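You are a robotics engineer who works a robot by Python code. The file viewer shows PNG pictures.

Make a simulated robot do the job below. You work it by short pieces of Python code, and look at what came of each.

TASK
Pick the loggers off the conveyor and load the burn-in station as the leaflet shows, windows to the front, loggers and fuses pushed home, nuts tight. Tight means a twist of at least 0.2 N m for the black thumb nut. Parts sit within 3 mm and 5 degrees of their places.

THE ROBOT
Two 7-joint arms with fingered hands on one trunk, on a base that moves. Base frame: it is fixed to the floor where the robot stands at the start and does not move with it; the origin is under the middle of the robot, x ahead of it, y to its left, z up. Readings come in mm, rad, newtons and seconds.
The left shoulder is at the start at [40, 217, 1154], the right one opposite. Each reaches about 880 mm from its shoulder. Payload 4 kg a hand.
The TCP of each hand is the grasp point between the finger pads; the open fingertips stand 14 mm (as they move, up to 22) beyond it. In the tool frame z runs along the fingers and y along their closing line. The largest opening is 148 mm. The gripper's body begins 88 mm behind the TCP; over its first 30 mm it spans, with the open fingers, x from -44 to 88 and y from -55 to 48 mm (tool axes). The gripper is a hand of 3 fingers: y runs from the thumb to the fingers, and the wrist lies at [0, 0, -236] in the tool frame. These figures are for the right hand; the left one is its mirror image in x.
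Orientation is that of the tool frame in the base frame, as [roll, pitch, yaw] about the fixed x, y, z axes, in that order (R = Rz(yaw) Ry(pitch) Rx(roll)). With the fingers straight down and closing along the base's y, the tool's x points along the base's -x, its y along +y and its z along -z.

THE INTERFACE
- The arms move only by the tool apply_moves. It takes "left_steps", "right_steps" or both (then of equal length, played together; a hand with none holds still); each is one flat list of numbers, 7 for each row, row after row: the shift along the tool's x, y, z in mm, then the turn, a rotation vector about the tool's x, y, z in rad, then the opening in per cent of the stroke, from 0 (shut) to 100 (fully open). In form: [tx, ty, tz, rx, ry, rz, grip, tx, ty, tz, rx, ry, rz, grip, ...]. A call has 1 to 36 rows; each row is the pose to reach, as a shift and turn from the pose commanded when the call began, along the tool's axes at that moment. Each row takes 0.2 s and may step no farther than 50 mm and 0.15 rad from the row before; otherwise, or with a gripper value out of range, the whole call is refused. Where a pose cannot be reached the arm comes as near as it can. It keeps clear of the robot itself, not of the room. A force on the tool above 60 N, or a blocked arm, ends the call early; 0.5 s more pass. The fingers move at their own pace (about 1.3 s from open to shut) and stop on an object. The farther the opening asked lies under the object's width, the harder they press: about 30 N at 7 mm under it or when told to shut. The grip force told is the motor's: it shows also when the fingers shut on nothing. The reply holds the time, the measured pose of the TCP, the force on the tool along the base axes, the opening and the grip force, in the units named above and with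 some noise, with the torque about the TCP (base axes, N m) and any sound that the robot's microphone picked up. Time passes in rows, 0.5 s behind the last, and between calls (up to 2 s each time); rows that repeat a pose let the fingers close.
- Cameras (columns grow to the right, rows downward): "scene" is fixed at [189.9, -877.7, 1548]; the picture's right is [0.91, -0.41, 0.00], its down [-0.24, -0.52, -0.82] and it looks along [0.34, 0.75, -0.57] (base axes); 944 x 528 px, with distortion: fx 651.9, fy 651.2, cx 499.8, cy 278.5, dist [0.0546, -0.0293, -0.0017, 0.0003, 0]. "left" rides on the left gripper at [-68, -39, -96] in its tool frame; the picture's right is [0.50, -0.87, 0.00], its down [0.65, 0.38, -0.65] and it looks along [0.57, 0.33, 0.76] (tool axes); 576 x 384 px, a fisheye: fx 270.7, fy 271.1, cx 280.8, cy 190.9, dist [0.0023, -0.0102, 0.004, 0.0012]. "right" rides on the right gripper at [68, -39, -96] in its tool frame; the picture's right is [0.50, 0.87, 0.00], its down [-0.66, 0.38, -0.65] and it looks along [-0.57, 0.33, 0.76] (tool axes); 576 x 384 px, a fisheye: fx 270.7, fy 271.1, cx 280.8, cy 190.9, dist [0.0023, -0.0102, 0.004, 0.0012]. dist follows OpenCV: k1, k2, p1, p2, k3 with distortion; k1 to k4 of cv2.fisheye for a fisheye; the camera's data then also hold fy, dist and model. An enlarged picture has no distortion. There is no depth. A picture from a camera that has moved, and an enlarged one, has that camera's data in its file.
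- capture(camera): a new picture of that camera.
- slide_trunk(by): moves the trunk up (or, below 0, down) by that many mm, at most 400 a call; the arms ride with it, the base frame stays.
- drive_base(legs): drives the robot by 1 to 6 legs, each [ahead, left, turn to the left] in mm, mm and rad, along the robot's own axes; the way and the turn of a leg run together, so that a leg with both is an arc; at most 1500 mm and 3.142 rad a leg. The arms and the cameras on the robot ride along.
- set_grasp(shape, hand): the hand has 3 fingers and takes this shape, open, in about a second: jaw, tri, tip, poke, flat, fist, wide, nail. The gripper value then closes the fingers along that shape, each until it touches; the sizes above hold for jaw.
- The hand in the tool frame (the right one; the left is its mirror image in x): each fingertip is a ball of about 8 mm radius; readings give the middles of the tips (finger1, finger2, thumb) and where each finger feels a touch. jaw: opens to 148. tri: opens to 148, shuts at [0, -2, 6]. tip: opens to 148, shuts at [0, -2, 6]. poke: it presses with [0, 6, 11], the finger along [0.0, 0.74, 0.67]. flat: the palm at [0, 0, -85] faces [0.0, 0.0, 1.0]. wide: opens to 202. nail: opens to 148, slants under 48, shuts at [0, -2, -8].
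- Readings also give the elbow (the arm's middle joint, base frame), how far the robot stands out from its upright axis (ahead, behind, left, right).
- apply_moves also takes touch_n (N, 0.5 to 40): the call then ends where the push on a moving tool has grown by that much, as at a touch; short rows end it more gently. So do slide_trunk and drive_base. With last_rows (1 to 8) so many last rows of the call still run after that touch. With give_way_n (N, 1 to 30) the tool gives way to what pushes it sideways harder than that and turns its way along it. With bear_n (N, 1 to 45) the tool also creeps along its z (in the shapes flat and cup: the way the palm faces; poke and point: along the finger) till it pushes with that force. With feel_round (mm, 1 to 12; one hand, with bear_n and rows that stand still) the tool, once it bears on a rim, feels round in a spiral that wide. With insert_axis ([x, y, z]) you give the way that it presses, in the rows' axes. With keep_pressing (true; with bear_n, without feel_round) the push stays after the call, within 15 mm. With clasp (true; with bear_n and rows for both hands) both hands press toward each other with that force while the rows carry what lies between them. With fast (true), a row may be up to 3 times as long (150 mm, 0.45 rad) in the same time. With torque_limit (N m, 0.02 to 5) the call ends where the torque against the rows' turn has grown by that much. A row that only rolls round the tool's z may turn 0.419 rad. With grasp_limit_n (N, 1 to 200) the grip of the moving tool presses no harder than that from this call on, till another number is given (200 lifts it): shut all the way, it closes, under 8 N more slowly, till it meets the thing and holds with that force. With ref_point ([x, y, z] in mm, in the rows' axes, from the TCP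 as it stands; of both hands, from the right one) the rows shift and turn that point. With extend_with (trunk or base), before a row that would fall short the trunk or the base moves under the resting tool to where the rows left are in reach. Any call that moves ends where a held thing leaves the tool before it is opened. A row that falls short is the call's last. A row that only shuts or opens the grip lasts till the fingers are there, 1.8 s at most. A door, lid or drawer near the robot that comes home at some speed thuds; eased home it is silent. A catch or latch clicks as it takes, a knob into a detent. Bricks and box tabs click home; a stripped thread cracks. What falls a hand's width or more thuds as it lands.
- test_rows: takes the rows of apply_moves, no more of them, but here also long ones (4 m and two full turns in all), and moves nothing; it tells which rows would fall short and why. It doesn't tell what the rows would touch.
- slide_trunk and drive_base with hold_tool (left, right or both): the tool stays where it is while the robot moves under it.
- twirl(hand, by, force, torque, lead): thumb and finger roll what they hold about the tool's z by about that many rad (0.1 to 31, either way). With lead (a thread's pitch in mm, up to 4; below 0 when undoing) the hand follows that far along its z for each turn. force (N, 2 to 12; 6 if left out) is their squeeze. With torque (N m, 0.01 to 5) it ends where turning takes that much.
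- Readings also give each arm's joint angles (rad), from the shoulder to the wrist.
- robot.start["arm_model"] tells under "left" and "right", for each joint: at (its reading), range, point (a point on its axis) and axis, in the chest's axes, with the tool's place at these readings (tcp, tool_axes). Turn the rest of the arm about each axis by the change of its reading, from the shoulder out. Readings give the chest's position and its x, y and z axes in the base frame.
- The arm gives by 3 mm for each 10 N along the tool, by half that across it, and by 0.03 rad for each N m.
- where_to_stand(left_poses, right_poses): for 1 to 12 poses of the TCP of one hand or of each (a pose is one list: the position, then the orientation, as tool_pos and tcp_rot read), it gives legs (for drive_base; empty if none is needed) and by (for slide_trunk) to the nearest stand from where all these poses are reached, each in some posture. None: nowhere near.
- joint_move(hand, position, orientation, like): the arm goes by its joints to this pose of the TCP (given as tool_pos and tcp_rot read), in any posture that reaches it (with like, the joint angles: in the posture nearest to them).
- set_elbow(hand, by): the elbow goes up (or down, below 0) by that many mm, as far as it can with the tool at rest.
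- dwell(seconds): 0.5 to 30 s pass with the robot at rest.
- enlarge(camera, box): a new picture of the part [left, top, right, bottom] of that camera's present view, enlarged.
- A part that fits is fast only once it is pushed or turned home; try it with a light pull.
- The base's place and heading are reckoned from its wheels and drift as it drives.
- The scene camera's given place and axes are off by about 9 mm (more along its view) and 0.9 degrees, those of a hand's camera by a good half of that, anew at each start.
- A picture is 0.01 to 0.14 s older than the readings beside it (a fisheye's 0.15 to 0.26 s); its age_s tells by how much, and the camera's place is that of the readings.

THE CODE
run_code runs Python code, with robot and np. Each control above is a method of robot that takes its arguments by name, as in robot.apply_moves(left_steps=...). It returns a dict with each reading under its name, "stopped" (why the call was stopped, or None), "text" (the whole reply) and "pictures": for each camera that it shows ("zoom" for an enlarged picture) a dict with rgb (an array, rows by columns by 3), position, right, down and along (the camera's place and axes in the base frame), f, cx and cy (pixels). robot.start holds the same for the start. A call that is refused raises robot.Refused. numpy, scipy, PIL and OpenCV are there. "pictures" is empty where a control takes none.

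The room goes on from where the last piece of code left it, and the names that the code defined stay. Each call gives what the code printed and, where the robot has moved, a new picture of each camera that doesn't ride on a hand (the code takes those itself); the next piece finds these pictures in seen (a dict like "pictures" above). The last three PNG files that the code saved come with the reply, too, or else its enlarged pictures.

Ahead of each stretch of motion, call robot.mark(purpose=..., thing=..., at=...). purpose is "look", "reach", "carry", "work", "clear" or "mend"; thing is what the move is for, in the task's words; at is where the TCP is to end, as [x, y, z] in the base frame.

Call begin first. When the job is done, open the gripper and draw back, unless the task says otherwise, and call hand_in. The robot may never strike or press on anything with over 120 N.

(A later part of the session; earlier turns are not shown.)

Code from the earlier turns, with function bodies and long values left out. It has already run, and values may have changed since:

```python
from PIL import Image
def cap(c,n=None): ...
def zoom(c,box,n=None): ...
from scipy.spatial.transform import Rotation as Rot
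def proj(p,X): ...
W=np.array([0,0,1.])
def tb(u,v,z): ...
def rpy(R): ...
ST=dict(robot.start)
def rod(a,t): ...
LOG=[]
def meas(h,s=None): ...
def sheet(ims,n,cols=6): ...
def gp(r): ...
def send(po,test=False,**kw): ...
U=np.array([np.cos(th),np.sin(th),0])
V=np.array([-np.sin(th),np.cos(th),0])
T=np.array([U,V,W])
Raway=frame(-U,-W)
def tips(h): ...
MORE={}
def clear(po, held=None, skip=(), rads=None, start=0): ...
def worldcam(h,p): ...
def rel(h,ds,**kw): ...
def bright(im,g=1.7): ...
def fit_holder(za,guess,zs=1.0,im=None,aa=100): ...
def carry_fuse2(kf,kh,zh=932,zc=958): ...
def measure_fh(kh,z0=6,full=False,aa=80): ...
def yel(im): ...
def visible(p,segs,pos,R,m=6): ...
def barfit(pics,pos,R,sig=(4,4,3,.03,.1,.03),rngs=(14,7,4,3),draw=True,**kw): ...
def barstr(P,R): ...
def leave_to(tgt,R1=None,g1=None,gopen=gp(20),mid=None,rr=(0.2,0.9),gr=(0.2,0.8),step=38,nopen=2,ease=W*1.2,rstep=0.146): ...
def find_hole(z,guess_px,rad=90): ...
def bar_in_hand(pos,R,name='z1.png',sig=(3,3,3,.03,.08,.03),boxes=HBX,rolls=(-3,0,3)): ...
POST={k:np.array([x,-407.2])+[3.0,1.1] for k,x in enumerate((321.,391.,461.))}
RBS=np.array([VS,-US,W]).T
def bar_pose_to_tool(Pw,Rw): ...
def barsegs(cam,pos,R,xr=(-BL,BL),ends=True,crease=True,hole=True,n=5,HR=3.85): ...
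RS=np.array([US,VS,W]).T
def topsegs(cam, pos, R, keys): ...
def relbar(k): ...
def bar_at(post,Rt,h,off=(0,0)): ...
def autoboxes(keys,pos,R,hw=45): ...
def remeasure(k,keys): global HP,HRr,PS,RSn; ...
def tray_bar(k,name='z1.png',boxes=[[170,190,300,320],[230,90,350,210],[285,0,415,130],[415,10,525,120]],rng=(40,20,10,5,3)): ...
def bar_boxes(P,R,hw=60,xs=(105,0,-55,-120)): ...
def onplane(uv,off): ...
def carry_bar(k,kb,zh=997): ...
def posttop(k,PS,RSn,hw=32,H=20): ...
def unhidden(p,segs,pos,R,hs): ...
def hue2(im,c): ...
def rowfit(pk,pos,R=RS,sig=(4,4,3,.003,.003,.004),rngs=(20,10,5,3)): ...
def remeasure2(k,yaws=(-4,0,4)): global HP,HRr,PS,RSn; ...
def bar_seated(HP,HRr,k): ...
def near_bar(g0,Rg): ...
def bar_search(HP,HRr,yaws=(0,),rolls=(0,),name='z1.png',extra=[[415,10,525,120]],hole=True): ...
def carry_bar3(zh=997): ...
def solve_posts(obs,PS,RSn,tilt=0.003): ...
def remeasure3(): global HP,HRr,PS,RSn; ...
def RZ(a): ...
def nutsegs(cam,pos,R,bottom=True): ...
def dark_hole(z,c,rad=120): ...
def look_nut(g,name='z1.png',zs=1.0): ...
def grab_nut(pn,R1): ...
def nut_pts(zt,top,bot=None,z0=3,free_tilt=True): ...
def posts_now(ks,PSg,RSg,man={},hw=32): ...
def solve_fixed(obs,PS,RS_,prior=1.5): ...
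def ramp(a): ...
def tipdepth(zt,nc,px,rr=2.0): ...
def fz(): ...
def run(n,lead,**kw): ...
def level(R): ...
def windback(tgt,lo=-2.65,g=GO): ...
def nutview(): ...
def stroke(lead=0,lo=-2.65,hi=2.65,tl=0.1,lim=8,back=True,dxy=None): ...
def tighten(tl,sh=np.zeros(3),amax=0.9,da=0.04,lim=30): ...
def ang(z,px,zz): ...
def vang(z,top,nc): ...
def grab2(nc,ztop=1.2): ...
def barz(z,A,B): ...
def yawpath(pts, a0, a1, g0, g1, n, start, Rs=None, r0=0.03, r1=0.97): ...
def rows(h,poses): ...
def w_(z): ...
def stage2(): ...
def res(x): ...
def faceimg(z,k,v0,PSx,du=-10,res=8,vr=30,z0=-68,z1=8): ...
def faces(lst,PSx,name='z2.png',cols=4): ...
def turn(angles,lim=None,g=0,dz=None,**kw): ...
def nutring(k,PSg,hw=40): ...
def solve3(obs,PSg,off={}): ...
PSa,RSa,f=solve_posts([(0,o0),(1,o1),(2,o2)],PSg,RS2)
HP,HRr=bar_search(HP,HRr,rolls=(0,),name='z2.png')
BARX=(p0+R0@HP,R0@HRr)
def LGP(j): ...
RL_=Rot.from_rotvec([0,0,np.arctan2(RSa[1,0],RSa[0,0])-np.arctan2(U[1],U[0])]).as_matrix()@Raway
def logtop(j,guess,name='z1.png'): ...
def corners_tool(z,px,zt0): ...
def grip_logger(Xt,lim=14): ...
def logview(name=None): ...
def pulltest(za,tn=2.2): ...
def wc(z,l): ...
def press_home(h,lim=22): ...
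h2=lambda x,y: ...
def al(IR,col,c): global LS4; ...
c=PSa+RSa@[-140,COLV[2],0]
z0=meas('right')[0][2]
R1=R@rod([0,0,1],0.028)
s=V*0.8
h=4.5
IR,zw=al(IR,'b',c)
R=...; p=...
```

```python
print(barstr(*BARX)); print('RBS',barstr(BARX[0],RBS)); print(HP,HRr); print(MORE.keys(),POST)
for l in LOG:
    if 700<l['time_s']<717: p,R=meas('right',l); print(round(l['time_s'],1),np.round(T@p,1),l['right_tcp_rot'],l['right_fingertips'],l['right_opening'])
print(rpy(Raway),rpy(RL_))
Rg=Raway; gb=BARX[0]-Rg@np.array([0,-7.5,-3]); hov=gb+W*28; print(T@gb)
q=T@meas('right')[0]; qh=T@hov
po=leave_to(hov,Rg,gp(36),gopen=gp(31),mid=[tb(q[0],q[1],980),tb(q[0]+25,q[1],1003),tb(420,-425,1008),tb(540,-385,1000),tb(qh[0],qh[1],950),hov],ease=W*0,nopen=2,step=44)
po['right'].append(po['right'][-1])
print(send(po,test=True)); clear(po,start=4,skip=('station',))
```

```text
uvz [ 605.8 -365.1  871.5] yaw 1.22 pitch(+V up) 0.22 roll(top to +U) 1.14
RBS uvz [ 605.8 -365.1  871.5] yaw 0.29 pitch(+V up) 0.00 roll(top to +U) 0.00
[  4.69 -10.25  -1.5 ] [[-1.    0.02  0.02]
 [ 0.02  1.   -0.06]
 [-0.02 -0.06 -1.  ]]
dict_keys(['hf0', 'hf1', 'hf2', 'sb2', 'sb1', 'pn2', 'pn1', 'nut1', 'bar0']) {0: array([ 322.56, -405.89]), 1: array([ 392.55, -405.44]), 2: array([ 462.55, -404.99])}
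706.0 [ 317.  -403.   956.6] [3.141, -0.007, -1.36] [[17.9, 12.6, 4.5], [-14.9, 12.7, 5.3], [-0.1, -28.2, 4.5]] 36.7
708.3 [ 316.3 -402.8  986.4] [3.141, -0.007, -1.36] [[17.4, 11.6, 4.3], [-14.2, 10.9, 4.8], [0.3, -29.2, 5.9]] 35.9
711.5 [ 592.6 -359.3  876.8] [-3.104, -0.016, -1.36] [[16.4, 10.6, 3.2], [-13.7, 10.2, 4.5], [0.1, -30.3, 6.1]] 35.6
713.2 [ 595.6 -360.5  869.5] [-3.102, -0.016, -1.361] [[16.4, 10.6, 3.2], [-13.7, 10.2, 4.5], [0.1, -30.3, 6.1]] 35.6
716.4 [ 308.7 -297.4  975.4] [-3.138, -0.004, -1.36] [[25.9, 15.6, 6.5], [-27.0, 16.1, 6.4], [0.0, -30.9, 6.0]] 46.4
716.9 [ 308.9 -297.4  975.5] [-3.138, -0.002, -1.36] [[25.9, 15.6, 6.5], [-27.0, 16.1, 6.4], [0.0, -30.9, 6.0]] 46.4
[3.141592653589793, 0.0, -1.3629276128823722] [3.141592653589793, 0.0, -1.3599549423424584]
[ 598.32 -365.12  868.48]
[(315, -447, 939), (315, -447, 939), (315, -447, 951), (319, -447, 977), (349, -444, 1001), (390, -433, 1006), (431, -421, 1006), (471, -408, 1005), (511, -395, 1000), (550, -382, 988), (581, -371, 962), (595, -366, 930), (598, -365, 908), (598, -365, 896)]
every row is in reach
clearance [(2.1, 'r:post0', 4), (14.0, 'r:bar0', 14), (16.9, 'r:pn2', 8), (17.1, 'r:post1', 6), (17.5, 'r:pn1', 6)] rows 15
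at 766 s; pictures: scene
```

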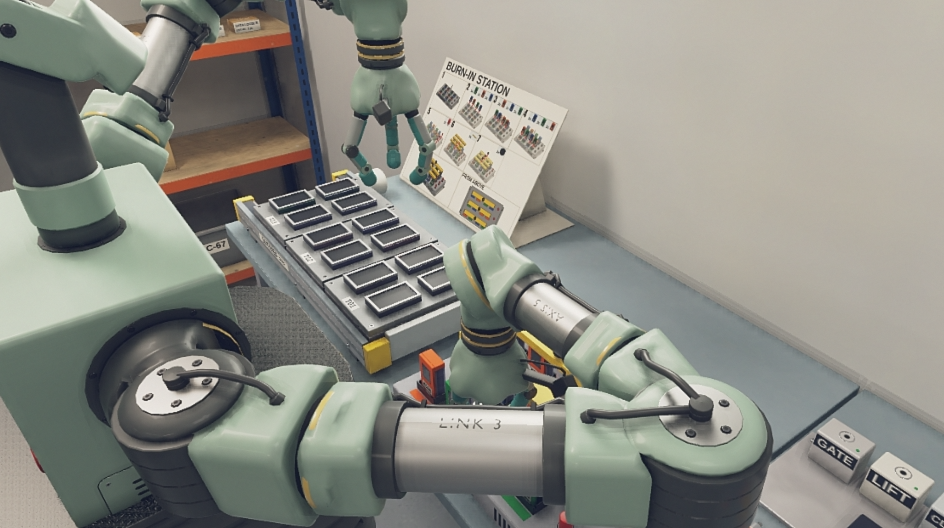

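```python
po=leave_to(hov,Rg,gp(36),gopen=gp(31),mid=[tb(q[0],q[1],985),tb(q[0]+8,q[1],1008),tb(420,-430,1010),tb(540,-385,1000),tb(qh[0],qh[1],950),hov],ease=W*0,nopen=2,step=44)
po['right'].append(po['right'][-1])
t=send(po,test=True); cl=clear(po,start=4,skip=('station',))
if t.startswith('every') and cl>8:
    robot.mark(purpose='reach',thing='front clamp bar',at=list(hov))
    r=send(po); cap('right','r.png'); BP,BR=near_bar(*BARX)
```

```text
[(315, -447, 939), (315, -447, 939), (315, -447, 952), (316, -447, 979), (339, -444, 1006), (382, -436, 1009), (425, -426, 1008), (467, -412, 1006), (508, -397, 1001), (547, -383, 989), (580, -371, 963), (595, -366, 931), (598, -365, 908), (598, -365, 896)]
clearance [(6.1, 'r:post0', 4), (14.0, 'r:bar0', 14), (18.1, 'r:pn2', 8), (19.6, 'r:post1', 6), (20.0, 'r:pn1', 6)] rows 15
at 766 s; pictures: scene
```

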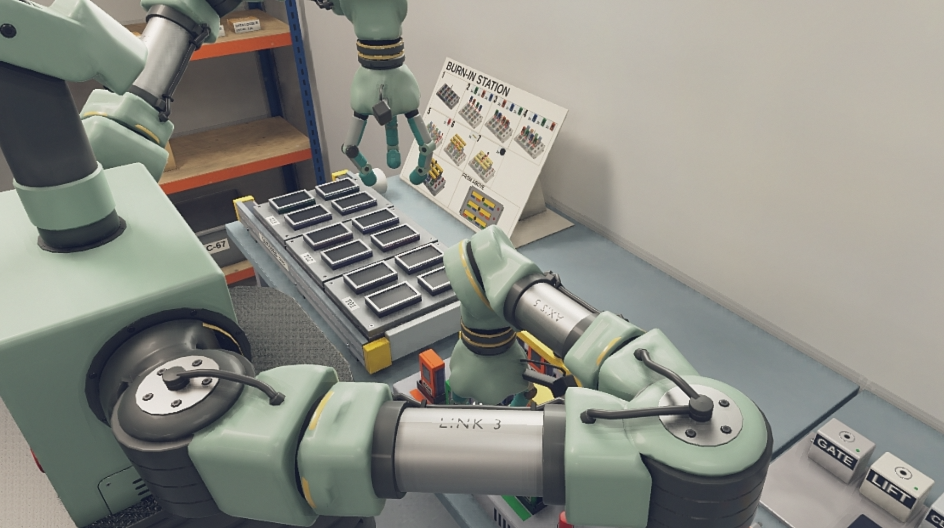

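```python
robot.mark(purpose='reach',thing='front clamp bar',at=list(hov))
r=send(po); cap('right','r.png'); BP,BR=near_bar(*BARX)
```

```text
t=770.1 stopped=None
 L [ 385.3 -108.6 1141.4] F=[ 0.1 -0.9  0.1] open=54.7 gf=0.1 margin=0.45
 R [ 595.7 -365.2  897.3] F=[-0.1 -0.2  0.8] open=54.7 gf=0.1 margin=0.69
uvz [ 604.6 -364.5  870.6] yaw 1.37 pitch(+V up) 0.06 roll(top to +U) 0.34 ['100/0.3 100/0.7 100/0.4 100/-0.1 100/0.5 97/0.8 100/-0.1 100/-0.2', '100/0.3 89/-0.4 100/-0.3 100/0.4 95/0.9 100/-0.4 100/0.2 100/0.5 100/0.4 100/0.6 100/0.3 100/0.4 100/0.5 100/0.5 100/0.3 100/0.1 100/1.0 100/0.5', '100/-0.4 100/-0.2 89/-0.7 100/0.5 100/0.8', '100/0.8 100/0.3 100/0.3 100/0.5 100/-0.1 100/-0.1']
at 770 s; pictures: scene, r.png, z1.png
```

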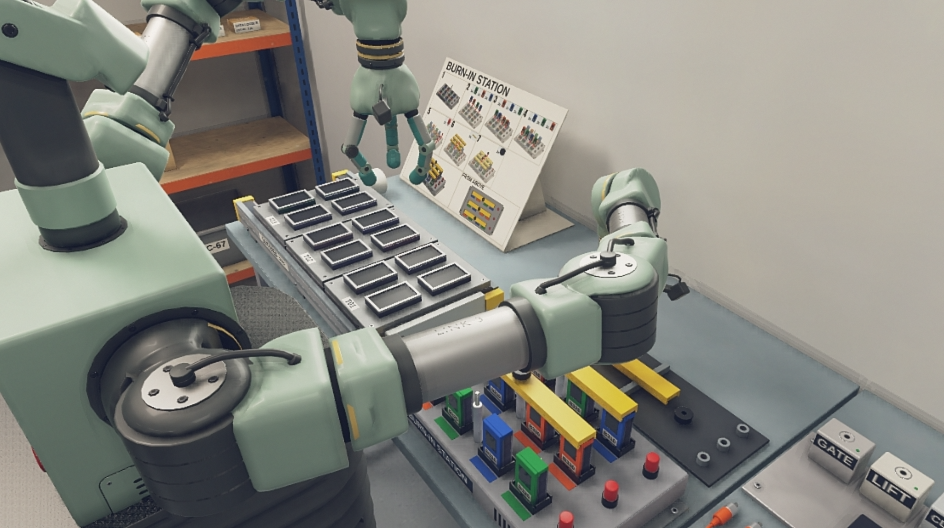

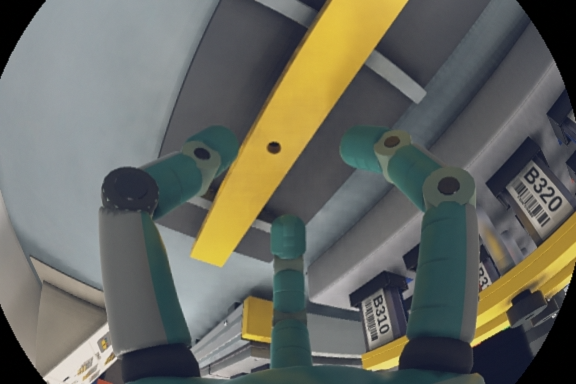

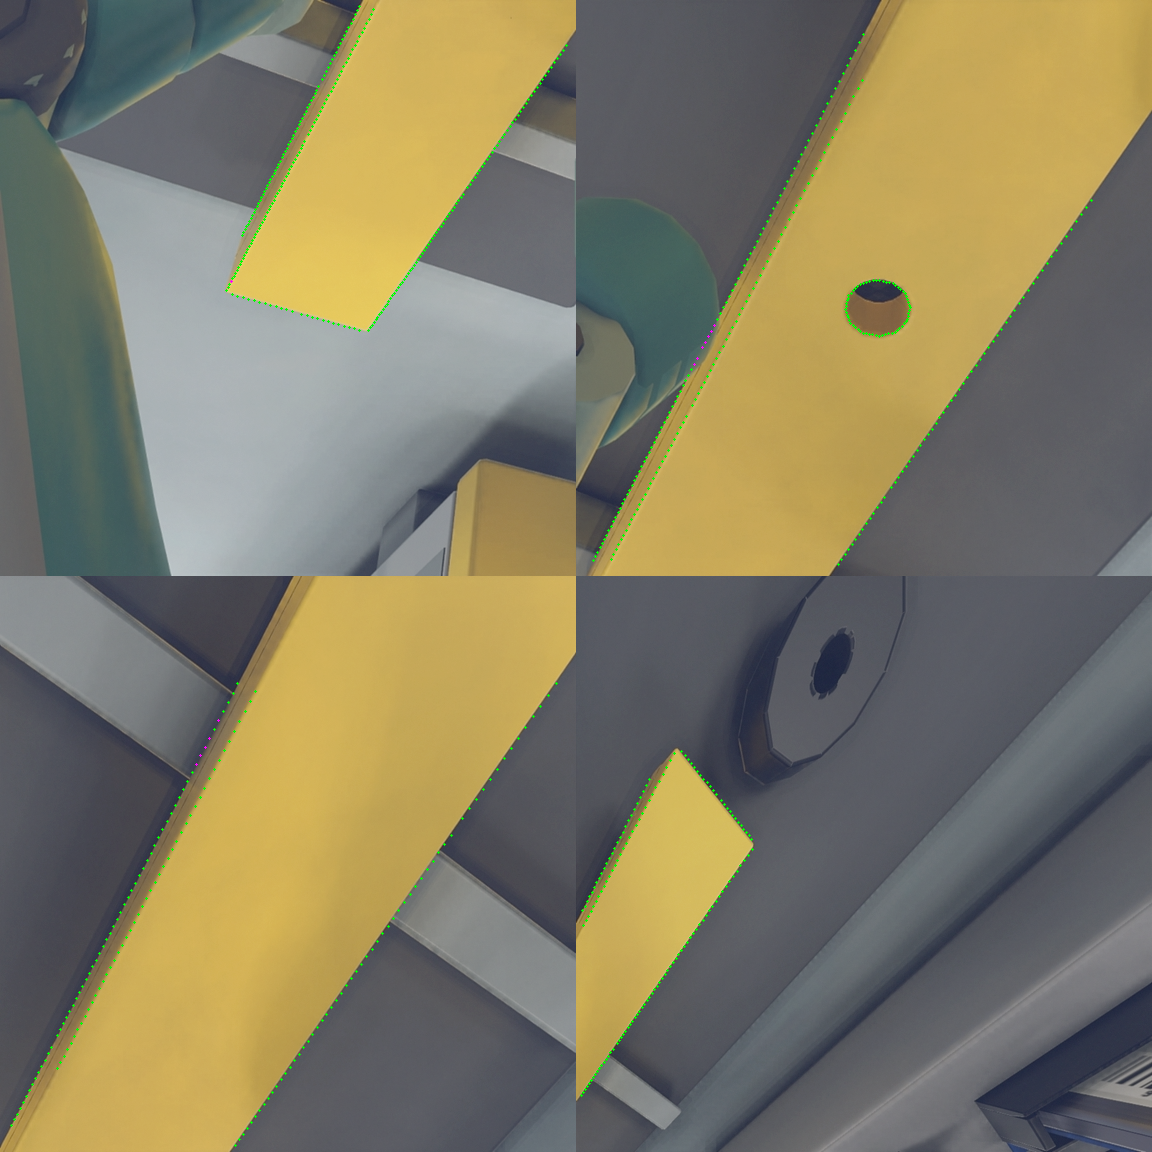

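```python
Rg=rod([0,0,1],np.radians(1.37))@Raway; gb=BP-Rg@np.array([0,-7.5,-3]); p,R=meas('right'); d=gb-p; lat=d-W*(d@W); dz=d@W; print(T@d)
robot.mark(purpose='reach',thing='front clamp bar',at=list(gb))
g=gp(36)
po={'right':[(p+lat*a+W*dz*b,Rg,g) for a,b in((.6,.15),(1,.45),(1,.78),(1,.95),(1,1))]+[(gb,Rg,0)]*3}
r=send(po,grasp_limit_n=9.5); tips('right')
p,R=meas('right'); HP,HRr=bar_search(R.T@(BP-p),R.T@BR)
```

```text
[  1.41   0.5  -29.66]
t=773.0 stopped=None
 L [ 385.5 -108.5 1141.2] F=[-0.2  0.6  0.6] open=54.7 gf=0.1 margin=0.45
 R [ 598.7 -363.8  866.8] F=[-0.6 -0.4  1.1] open=35.5 gf=10.1 margin=0.68
  >> left_mean force: [0.17, 0.08, -0.01]
  >> right_mean force: [0.13, -0.17, 0.66]
right tips [[15.7, 12.3, 4.7], [-17.9, 12.3, 3.4], [0.3, -27.1, 5.9]] {'right_touch': [[15.7, 6.8, 5.4], [-17.4, 6.0, 3.7], [0.3, -22.7, 5.6]]}
in tool [ 0.35 -7.77 -3.59] | world uvz [ 606.5 -363.9  870.4] yaw 1.45 pitch(+V up) 0.12 roll(top to +U) 0.46 [95]
at 773 s; pictures: scene, z1.png
```

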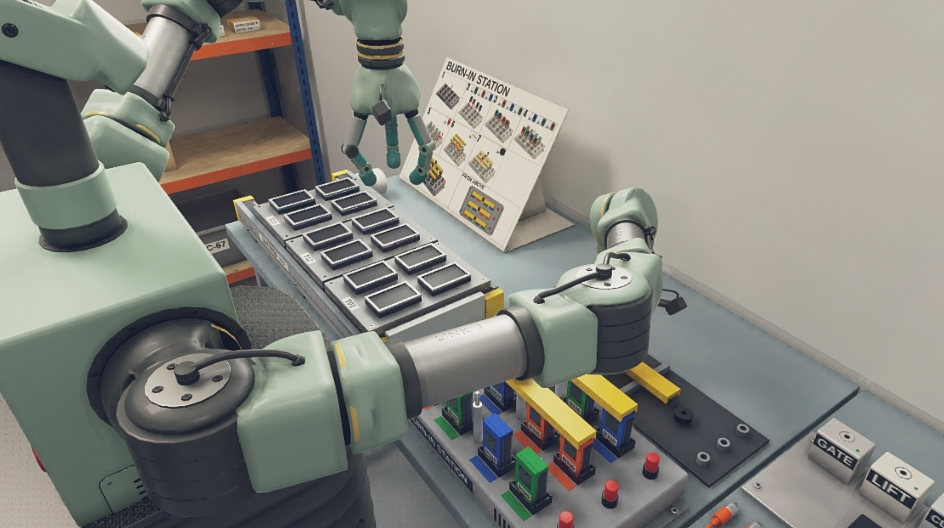

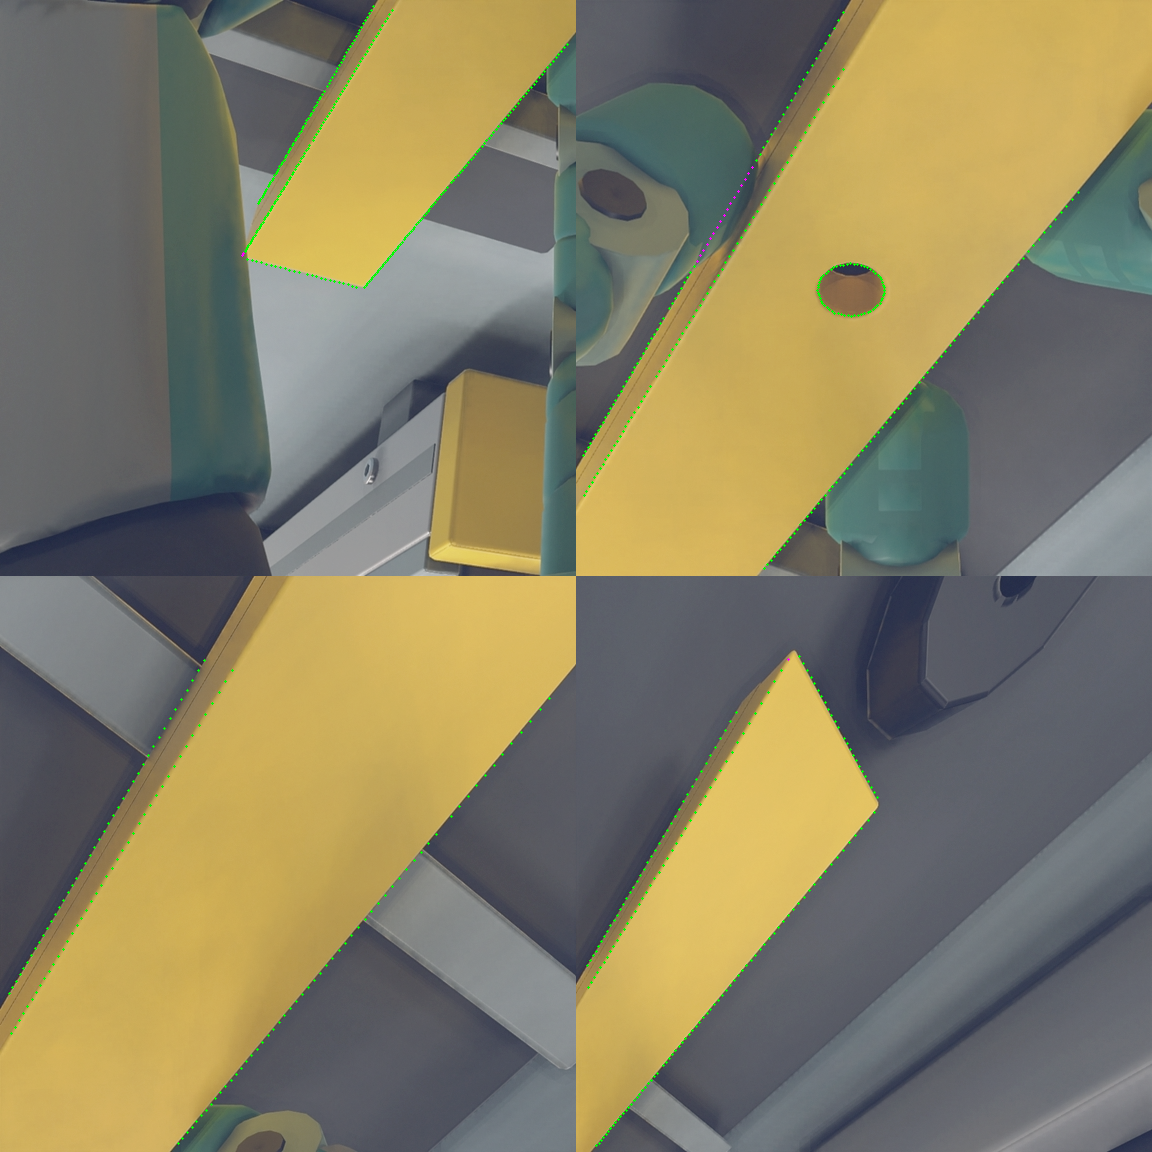

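```python
a=zoom('scene',[545,410,615,480]); b=zoom('scene',[590,385,660,455]); c_=zoom('right',[470,250,576,360]); d_=zoom('right',[340,290,440,384])
sheet([bright(x['rgb'],1.4) for x in (a,b)],'z1.png',2); sheet([bright(x['rgb'],1.8) for x in (c_,d_)],'z2.png',2)
```

```text
at 773 s; pictures: z1.png, z2.png
```

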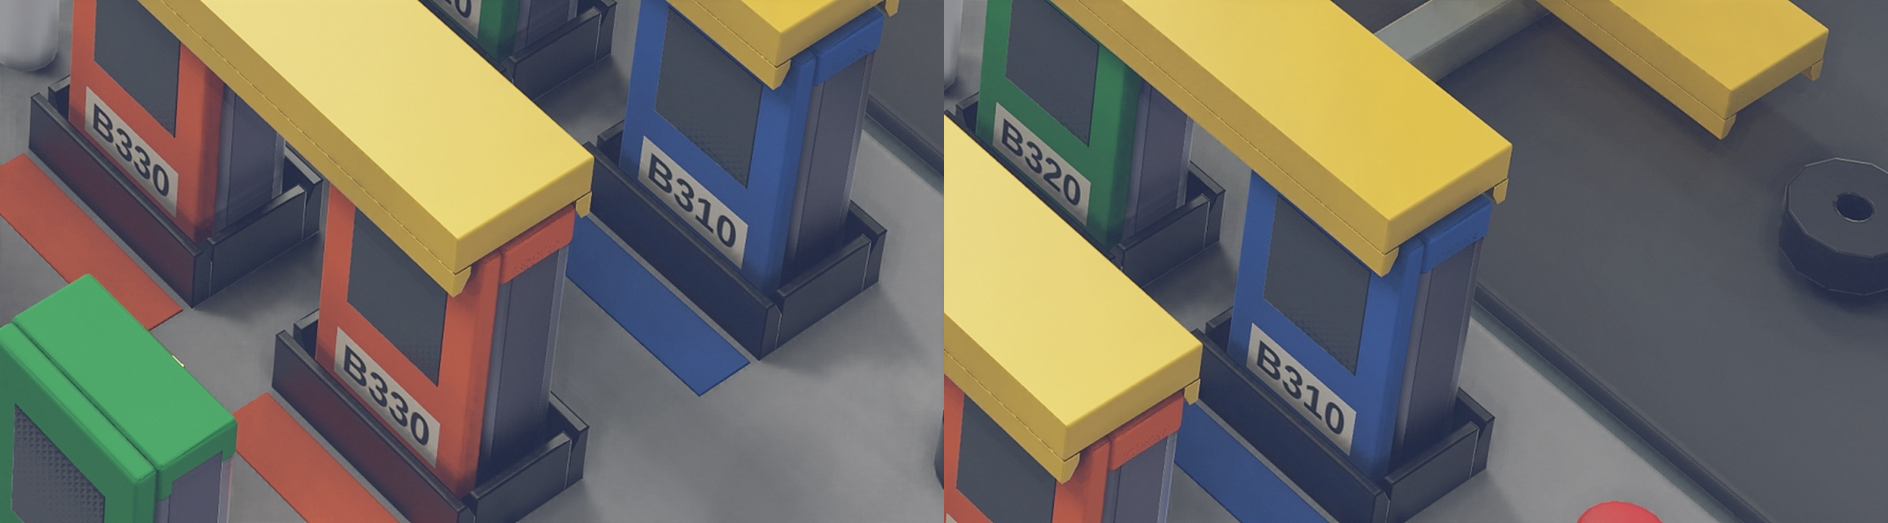

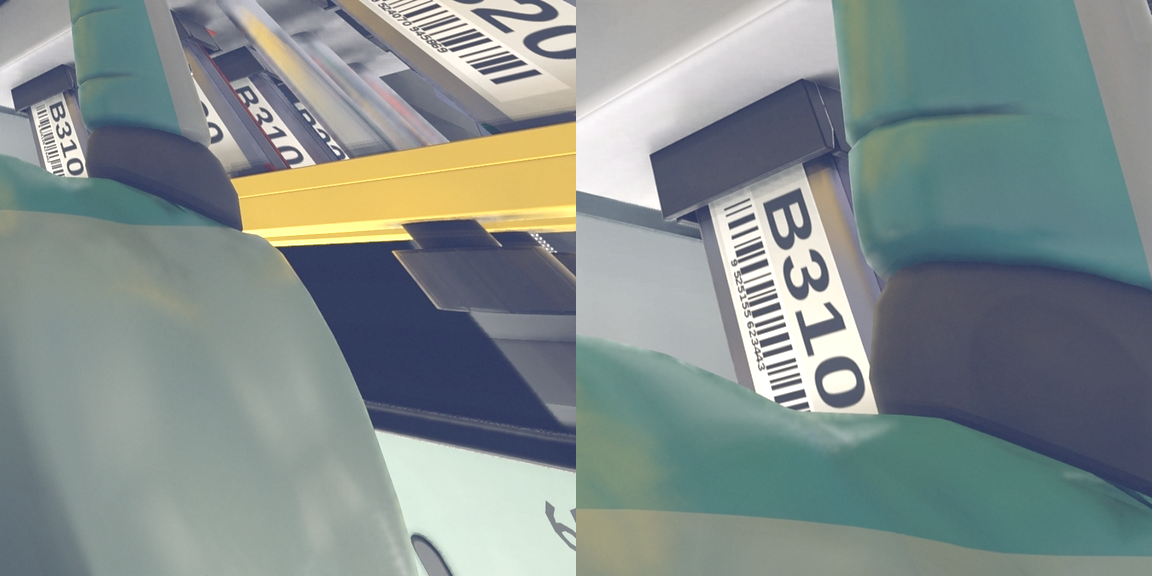

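```python
L=cap('left','l.png'); Lw=worldcam('left',L)
for k in range(3):
    for v_ in (125,0,-125): print(k,v_,np.round(proj(Lw,PSa+RSa@[(k-2)*70,v_,4])[0]))
```

```text
0 125 [ 250. -102.]
0 0 [ 185. -176.]
0 -125 [ 131. -231.]
1 125 [187. -64.]
1 0 [ 128. -134.]
1 -125 [  81. -187.]
2 125 [133. -20.]
2 0 [ 81. -88.]
2 -125 [  40. -140.]
at 773 s; pictures: l.png
```

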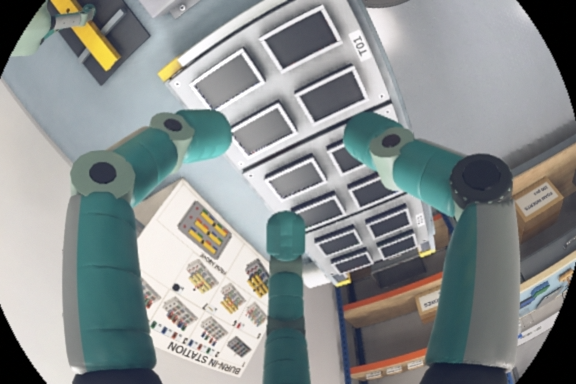

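```python
S0=cap('scene')
bx=[[435,380,505,435],[470,400,560,485]]
zs_=[zoom('scene',b) for b in bx]
for i,z in enumerate(zs_): Image.fromarray(bright(z['rgb'],1.3)).resize((1888,1056),Image.BICUBIC).save('z%d.png'%(i+1))
print([ (z['rgb'].shape,z['f']) for z in zs_])
```

```text
[((523, 944, 3), 6217.6), ((523, 944, 3), 4035.0)]
at 773 s; pictures: z1.png, z2.png
```

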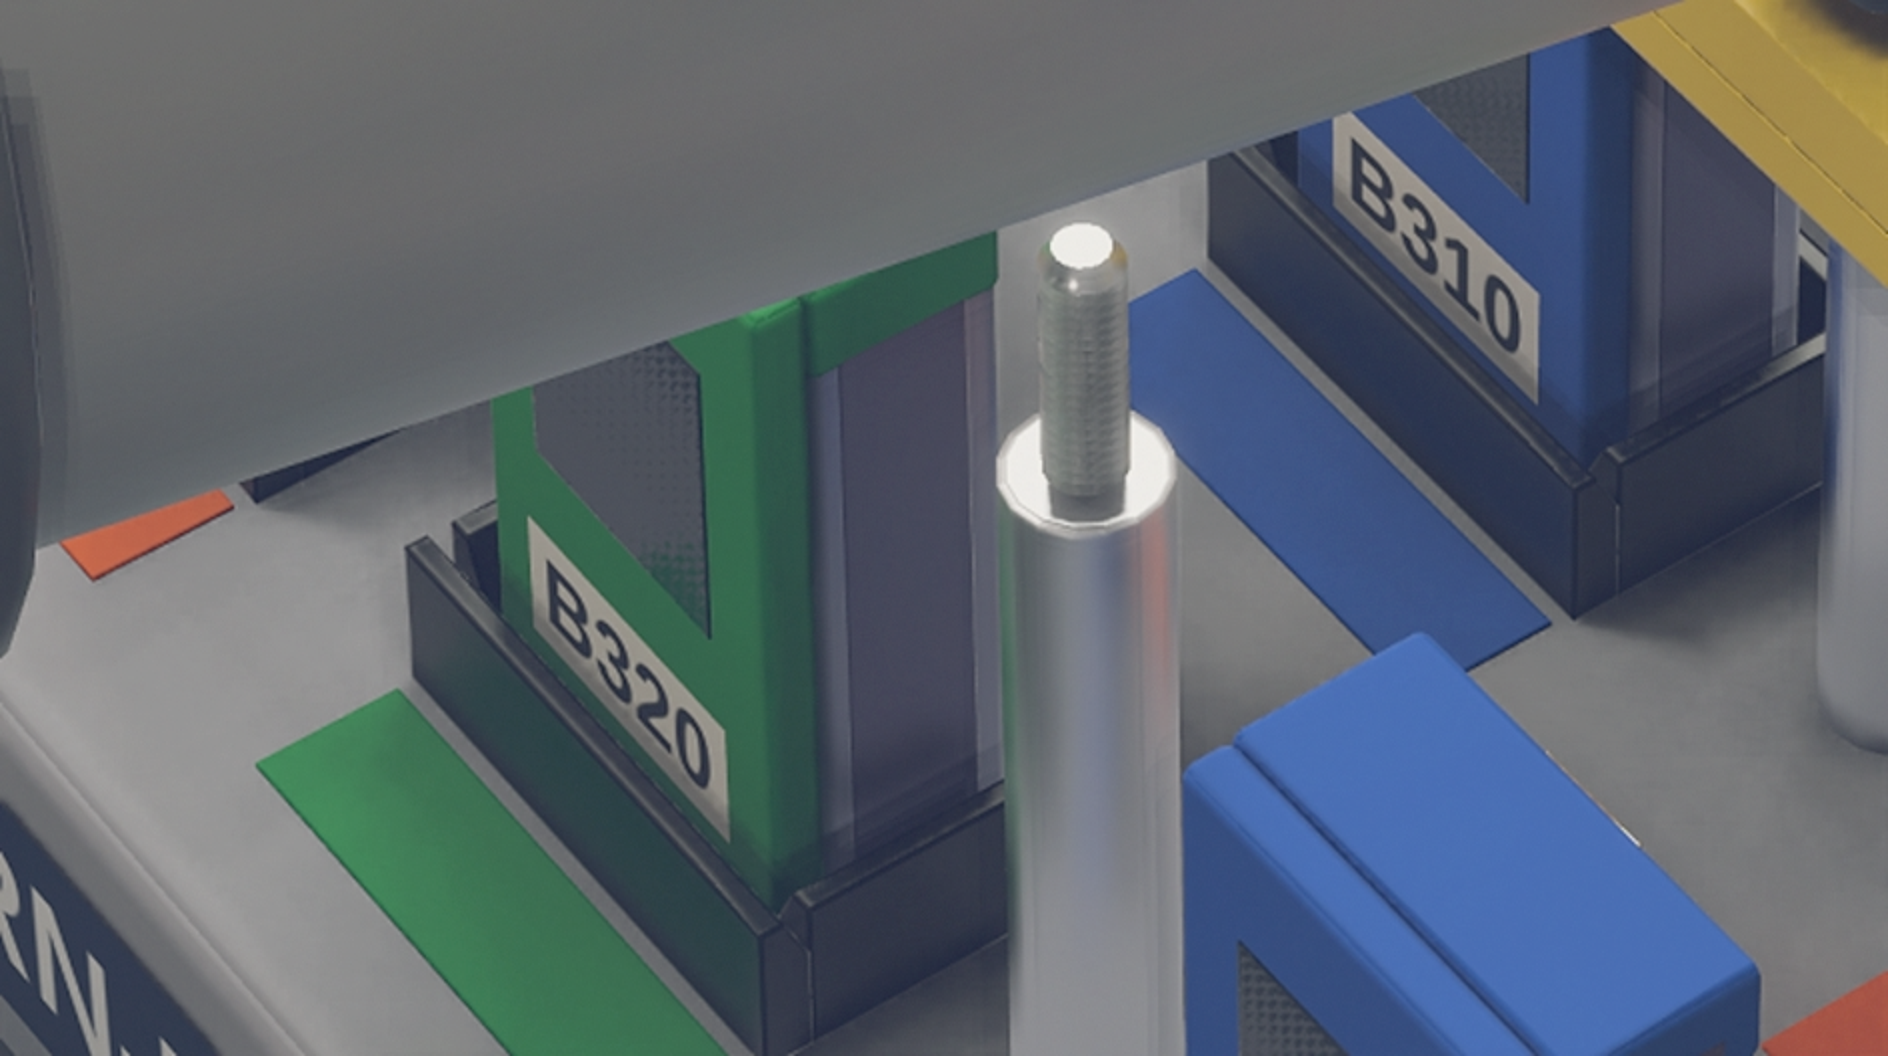

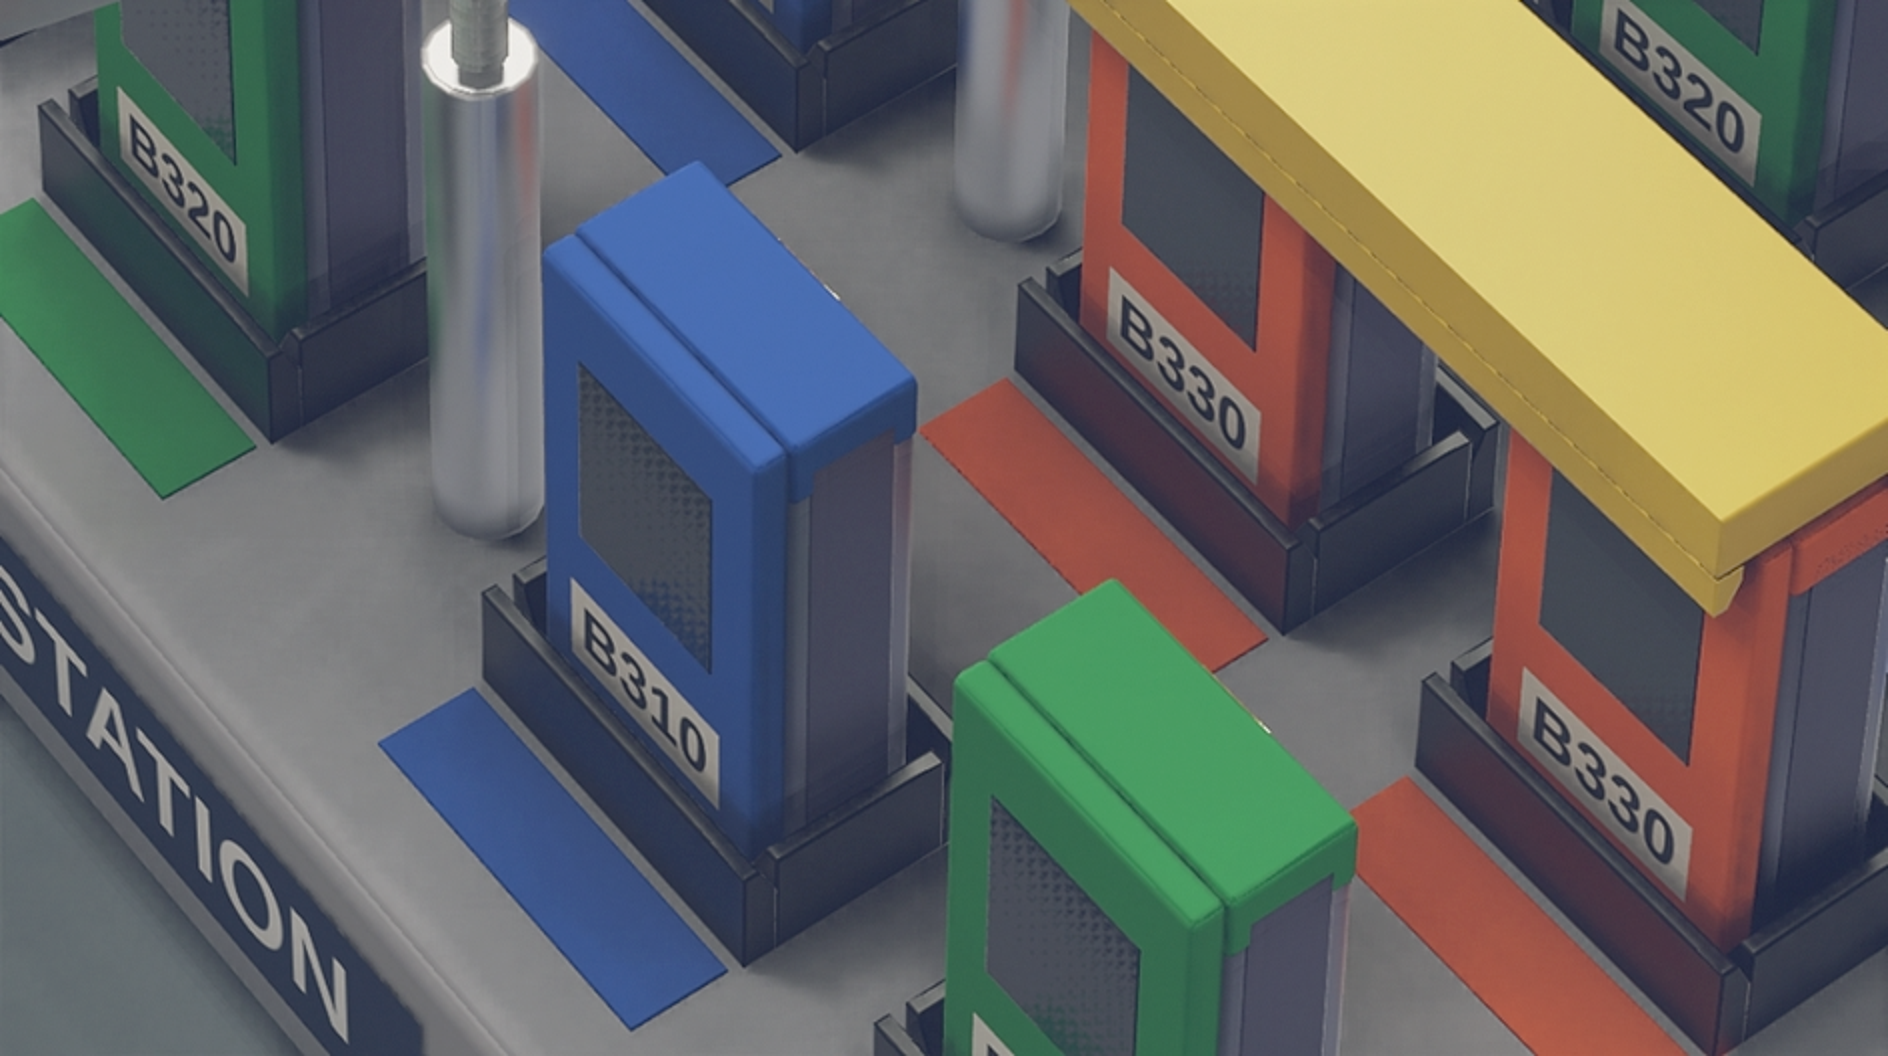

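```python
PS,RSn=PSa.copy(),RSa.copy(); print(T@PS,np.degrees(T@Rot.from_matrix(RSn@RS.T).as_rotvec()), barstr(PS,np.array([RSn[:,1],-RSn[:,0],RSn[:,2]]).T))
POST[0]=(T@(PS+RSn@[-140,0,0]))[:2]; print(POST[0])
po,cl,tgt,R1,ok=carry_bar3(zh=992)
```

```text
[ 463.01 -406.12  949.9 ] [ 0.   -0.04 -0.12] uvz [ 463.  -406.1  949.9] yaw 0.17 pitch(+V up) 0.00 roll(top to +U) -0.04
[ 323.01 -406.54]
[(599, -364, 876), (600, -364, 897), (602, -364, 927), (598, -367, 963), (577, -373, 991), (542, -378, 1001), (507, -383, 1006), (470, -388, 1010), (434, -394, 1010), (398, -400, 1010), (364, -404, 1008), (339, -406, 1000), (323, -406, 992), (315, -406, 988)]
clearance [(3.9, 'held:post0', 13), (7.1, 'r:post0', 13), (15.9, 'r:pn1', 11), (17.3, 'r:post1', 11), (19.7, 'r:pn2', 7)] rows 14
every row is in reach
at 773 s; pictures: scene
```

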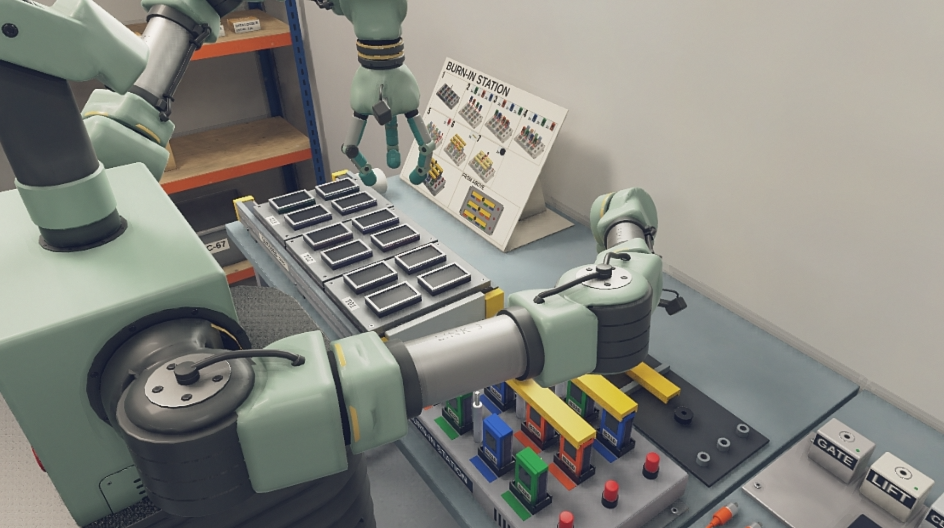

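```python
po,cl,tgt,R1,ok=carry_bar3(zh=994)
po['right']+= [po['right'][-1]]*2
if ok:
    robot.mark(purpose='carry',thing='front clamp bar',at=list(tgt))
    r=send(po); tips('right'); cap('right','r.png')
    HP,HRr=bar_search(HP,HRr,yaws=(-2,0,2))
    obs,ims=posts_now([1,2],PS,RSn); sheet(ims,'z2.png',2)
```

```text
[(599, -364, 876), (600, -364, 896), (602, -364, 927), (598, -367, 963), (577, -373, 990), (543, -378, 1001), (507, -382, 1006), (471, -388, 1010), (435, -394, 1010), (399, -400, 1010), (364, -404, 1008), (339, -406, 1002), (323, -406, 994), (315, -406, 990)]
clearance [(5.9, 'held:post0', 13), (8.2, 'r:post0', 13), (16.5, 'r:pn1', 11), (17.7, 'r:post1', 11), (19.7, 'r:pn2', 7)] rows 14
every row is in reach
t=776.3 stopped=None
 L [ 384.3 -109.3 1139.7] F=[-0.3 -0.6  0.6] open=54.7 gf=0.0 margin=0.45
 R [ 314.4 -406.4  989.4] F=[ 0.3 -0.7 -0.7] open=34.9 gf=9.3 margin=0.13
  >> left_mean force: [-0.08, -0.14, -0.71]
  >> right_mean force: [-0.32, -0.47, -0.62]
right tips [[15.3, 10.0, 4.3], [-17.7, 10.9, 3.7], [-0.5, -29.1, 5.8]] {'right_touch': [[15.2, 5.2, 4.5], [-17.9, 3.6, 3.3], [-0.1, -23.7, 5.9]]}
in tool [-0.57 -9.78 -4.23] | world uvz [ 324.1 -405.8  993.7] yaw -0.64 pitch(+V up) -0.31 roll(top to +U) 3.02 [93, 93, 93]
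post 1 tip rel. model [-1.05  1.42  0.  ] score 8.5
post 2 tip rel. model [-0.57  2.07  0.  ] score 5.3
at 776 s; pictures: scene, r.png, z1.png, z2.png
```

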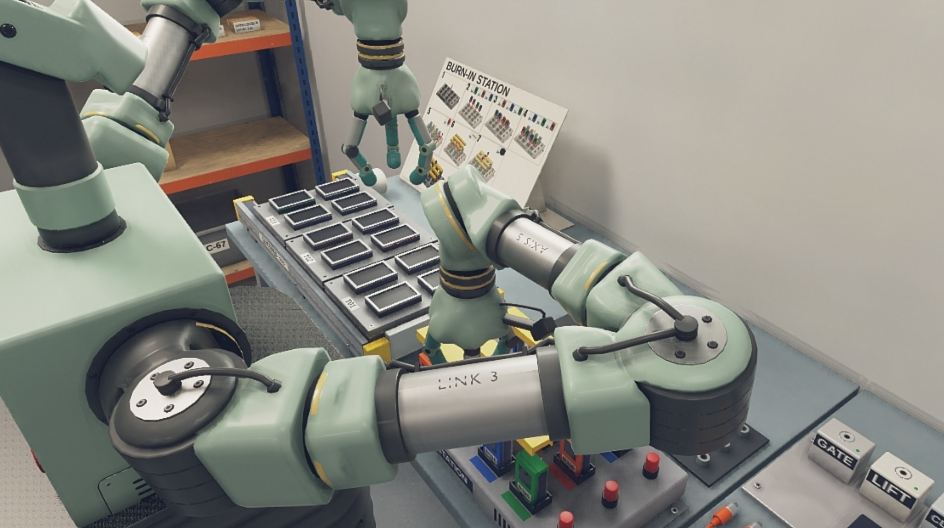

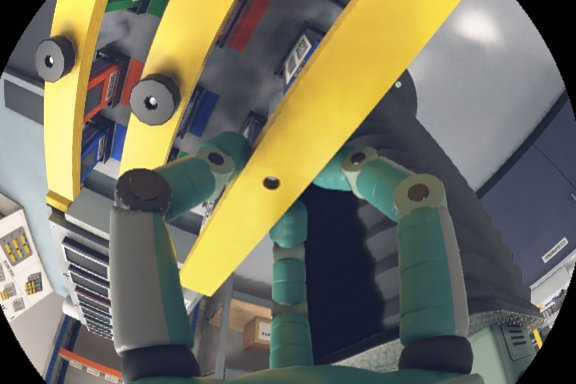

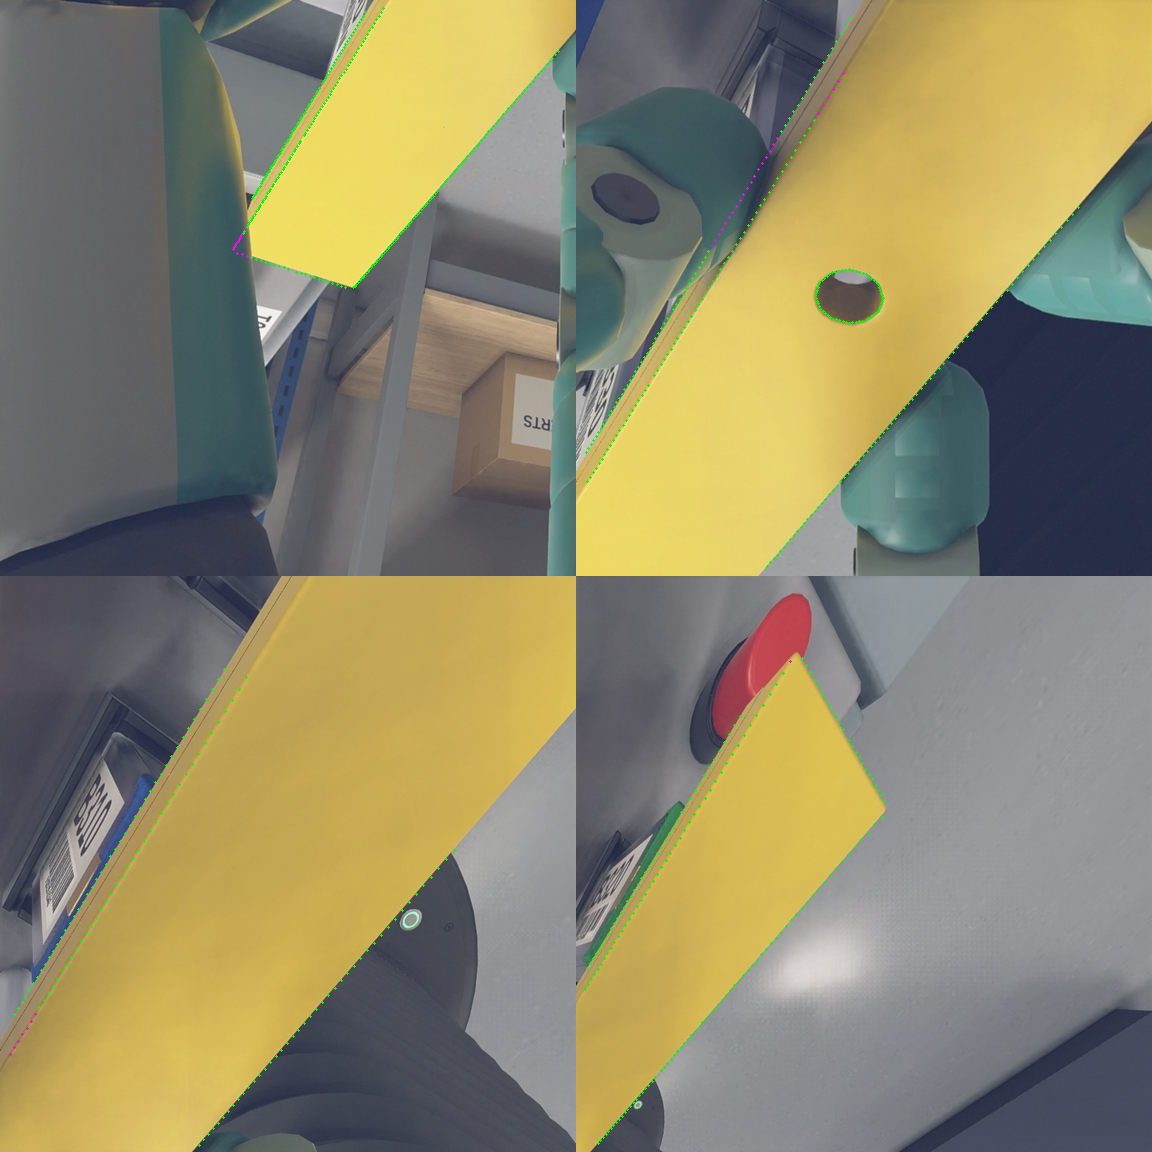

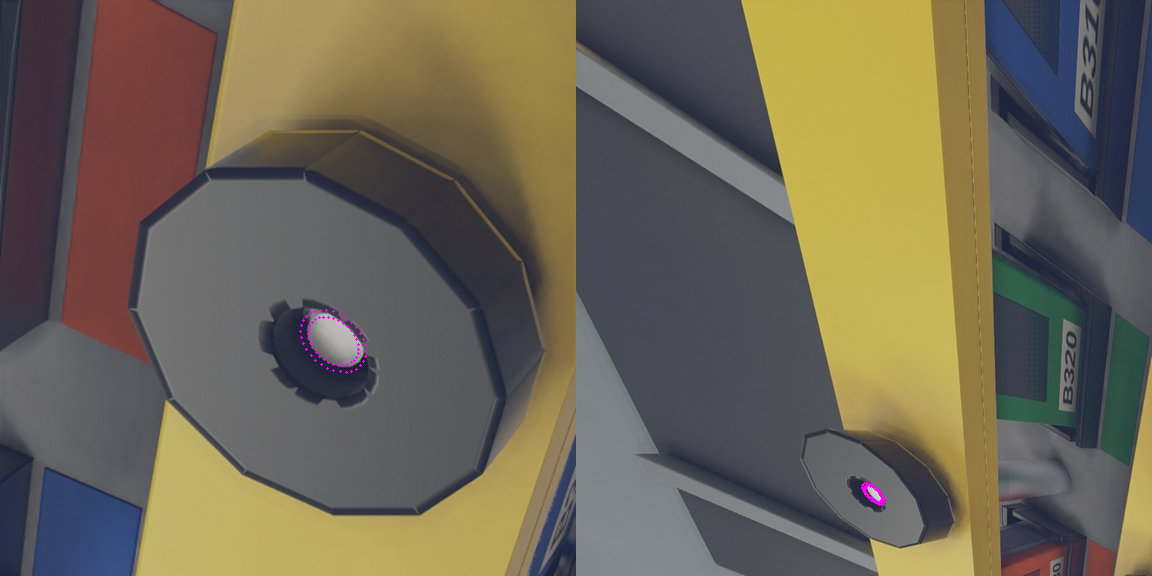

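```python
PS,RSn,f=solve_posts(obs,PS,RSn); print('posts:',T@PS,np.degrees(T@Rot.from_matrix(RSn@RS.T).as_rotvec()),np.round(f,1),'front tip',T@(PS+RSn@[-140,0,20]))
def midbar(name='z2.png'):
    zz=[worldcam('right',zoom('right',b)) for b in [[100,90,220,210],[140,0,260,110]]]
    Pm,Rm_,q,im=barfit(zz,PS+RSn@[-70,0,8],np.array([RSn[:,1],-RSn[:,0],RSn[:,2]]).T,sig=(2,.5,2,.004,.004,.01),rngs=(12,6,3),hole=False,ends=False); print('middle bar',barstr(Pm,Rm_),'rel',RSn.T@(Pm-PS)); sheet(im,name,2); return Pm,Rm_
Pm,Rmid=midbar()
print('station',barstr(PS,np.array([RSn[:,1],-RSn[:,0],RSn[:,2]]).T))
post,Rt=relbar(0)
```

```text
posts: [ 461.77 -404.62  950.56] [ 0.   -0.04  0.26] [ 0.  -0.2  0.5 -0.1  0.1  0.2 -0.5] front tip [ 321.76 -405.95  970.47]
middle bar uvz [ 392.2 -405.4  956.9] yaw -0.07 pitch(+V up) 0.06 roll(top to +U) -0.47 rel [-69.56  -0.09   6.39]
station uvz [ 461.8 -404.6  950.6] yaw 0.54 pitch(+V up) -0.00 roll(top to +U) -0.04
hole bottom rel. post axis / logger top [ 1.97  0.09 35.24] turn needed (about u,v,z) [ 0.27 -3.06  1.19]
at 776 s; pictures: z2.png
```

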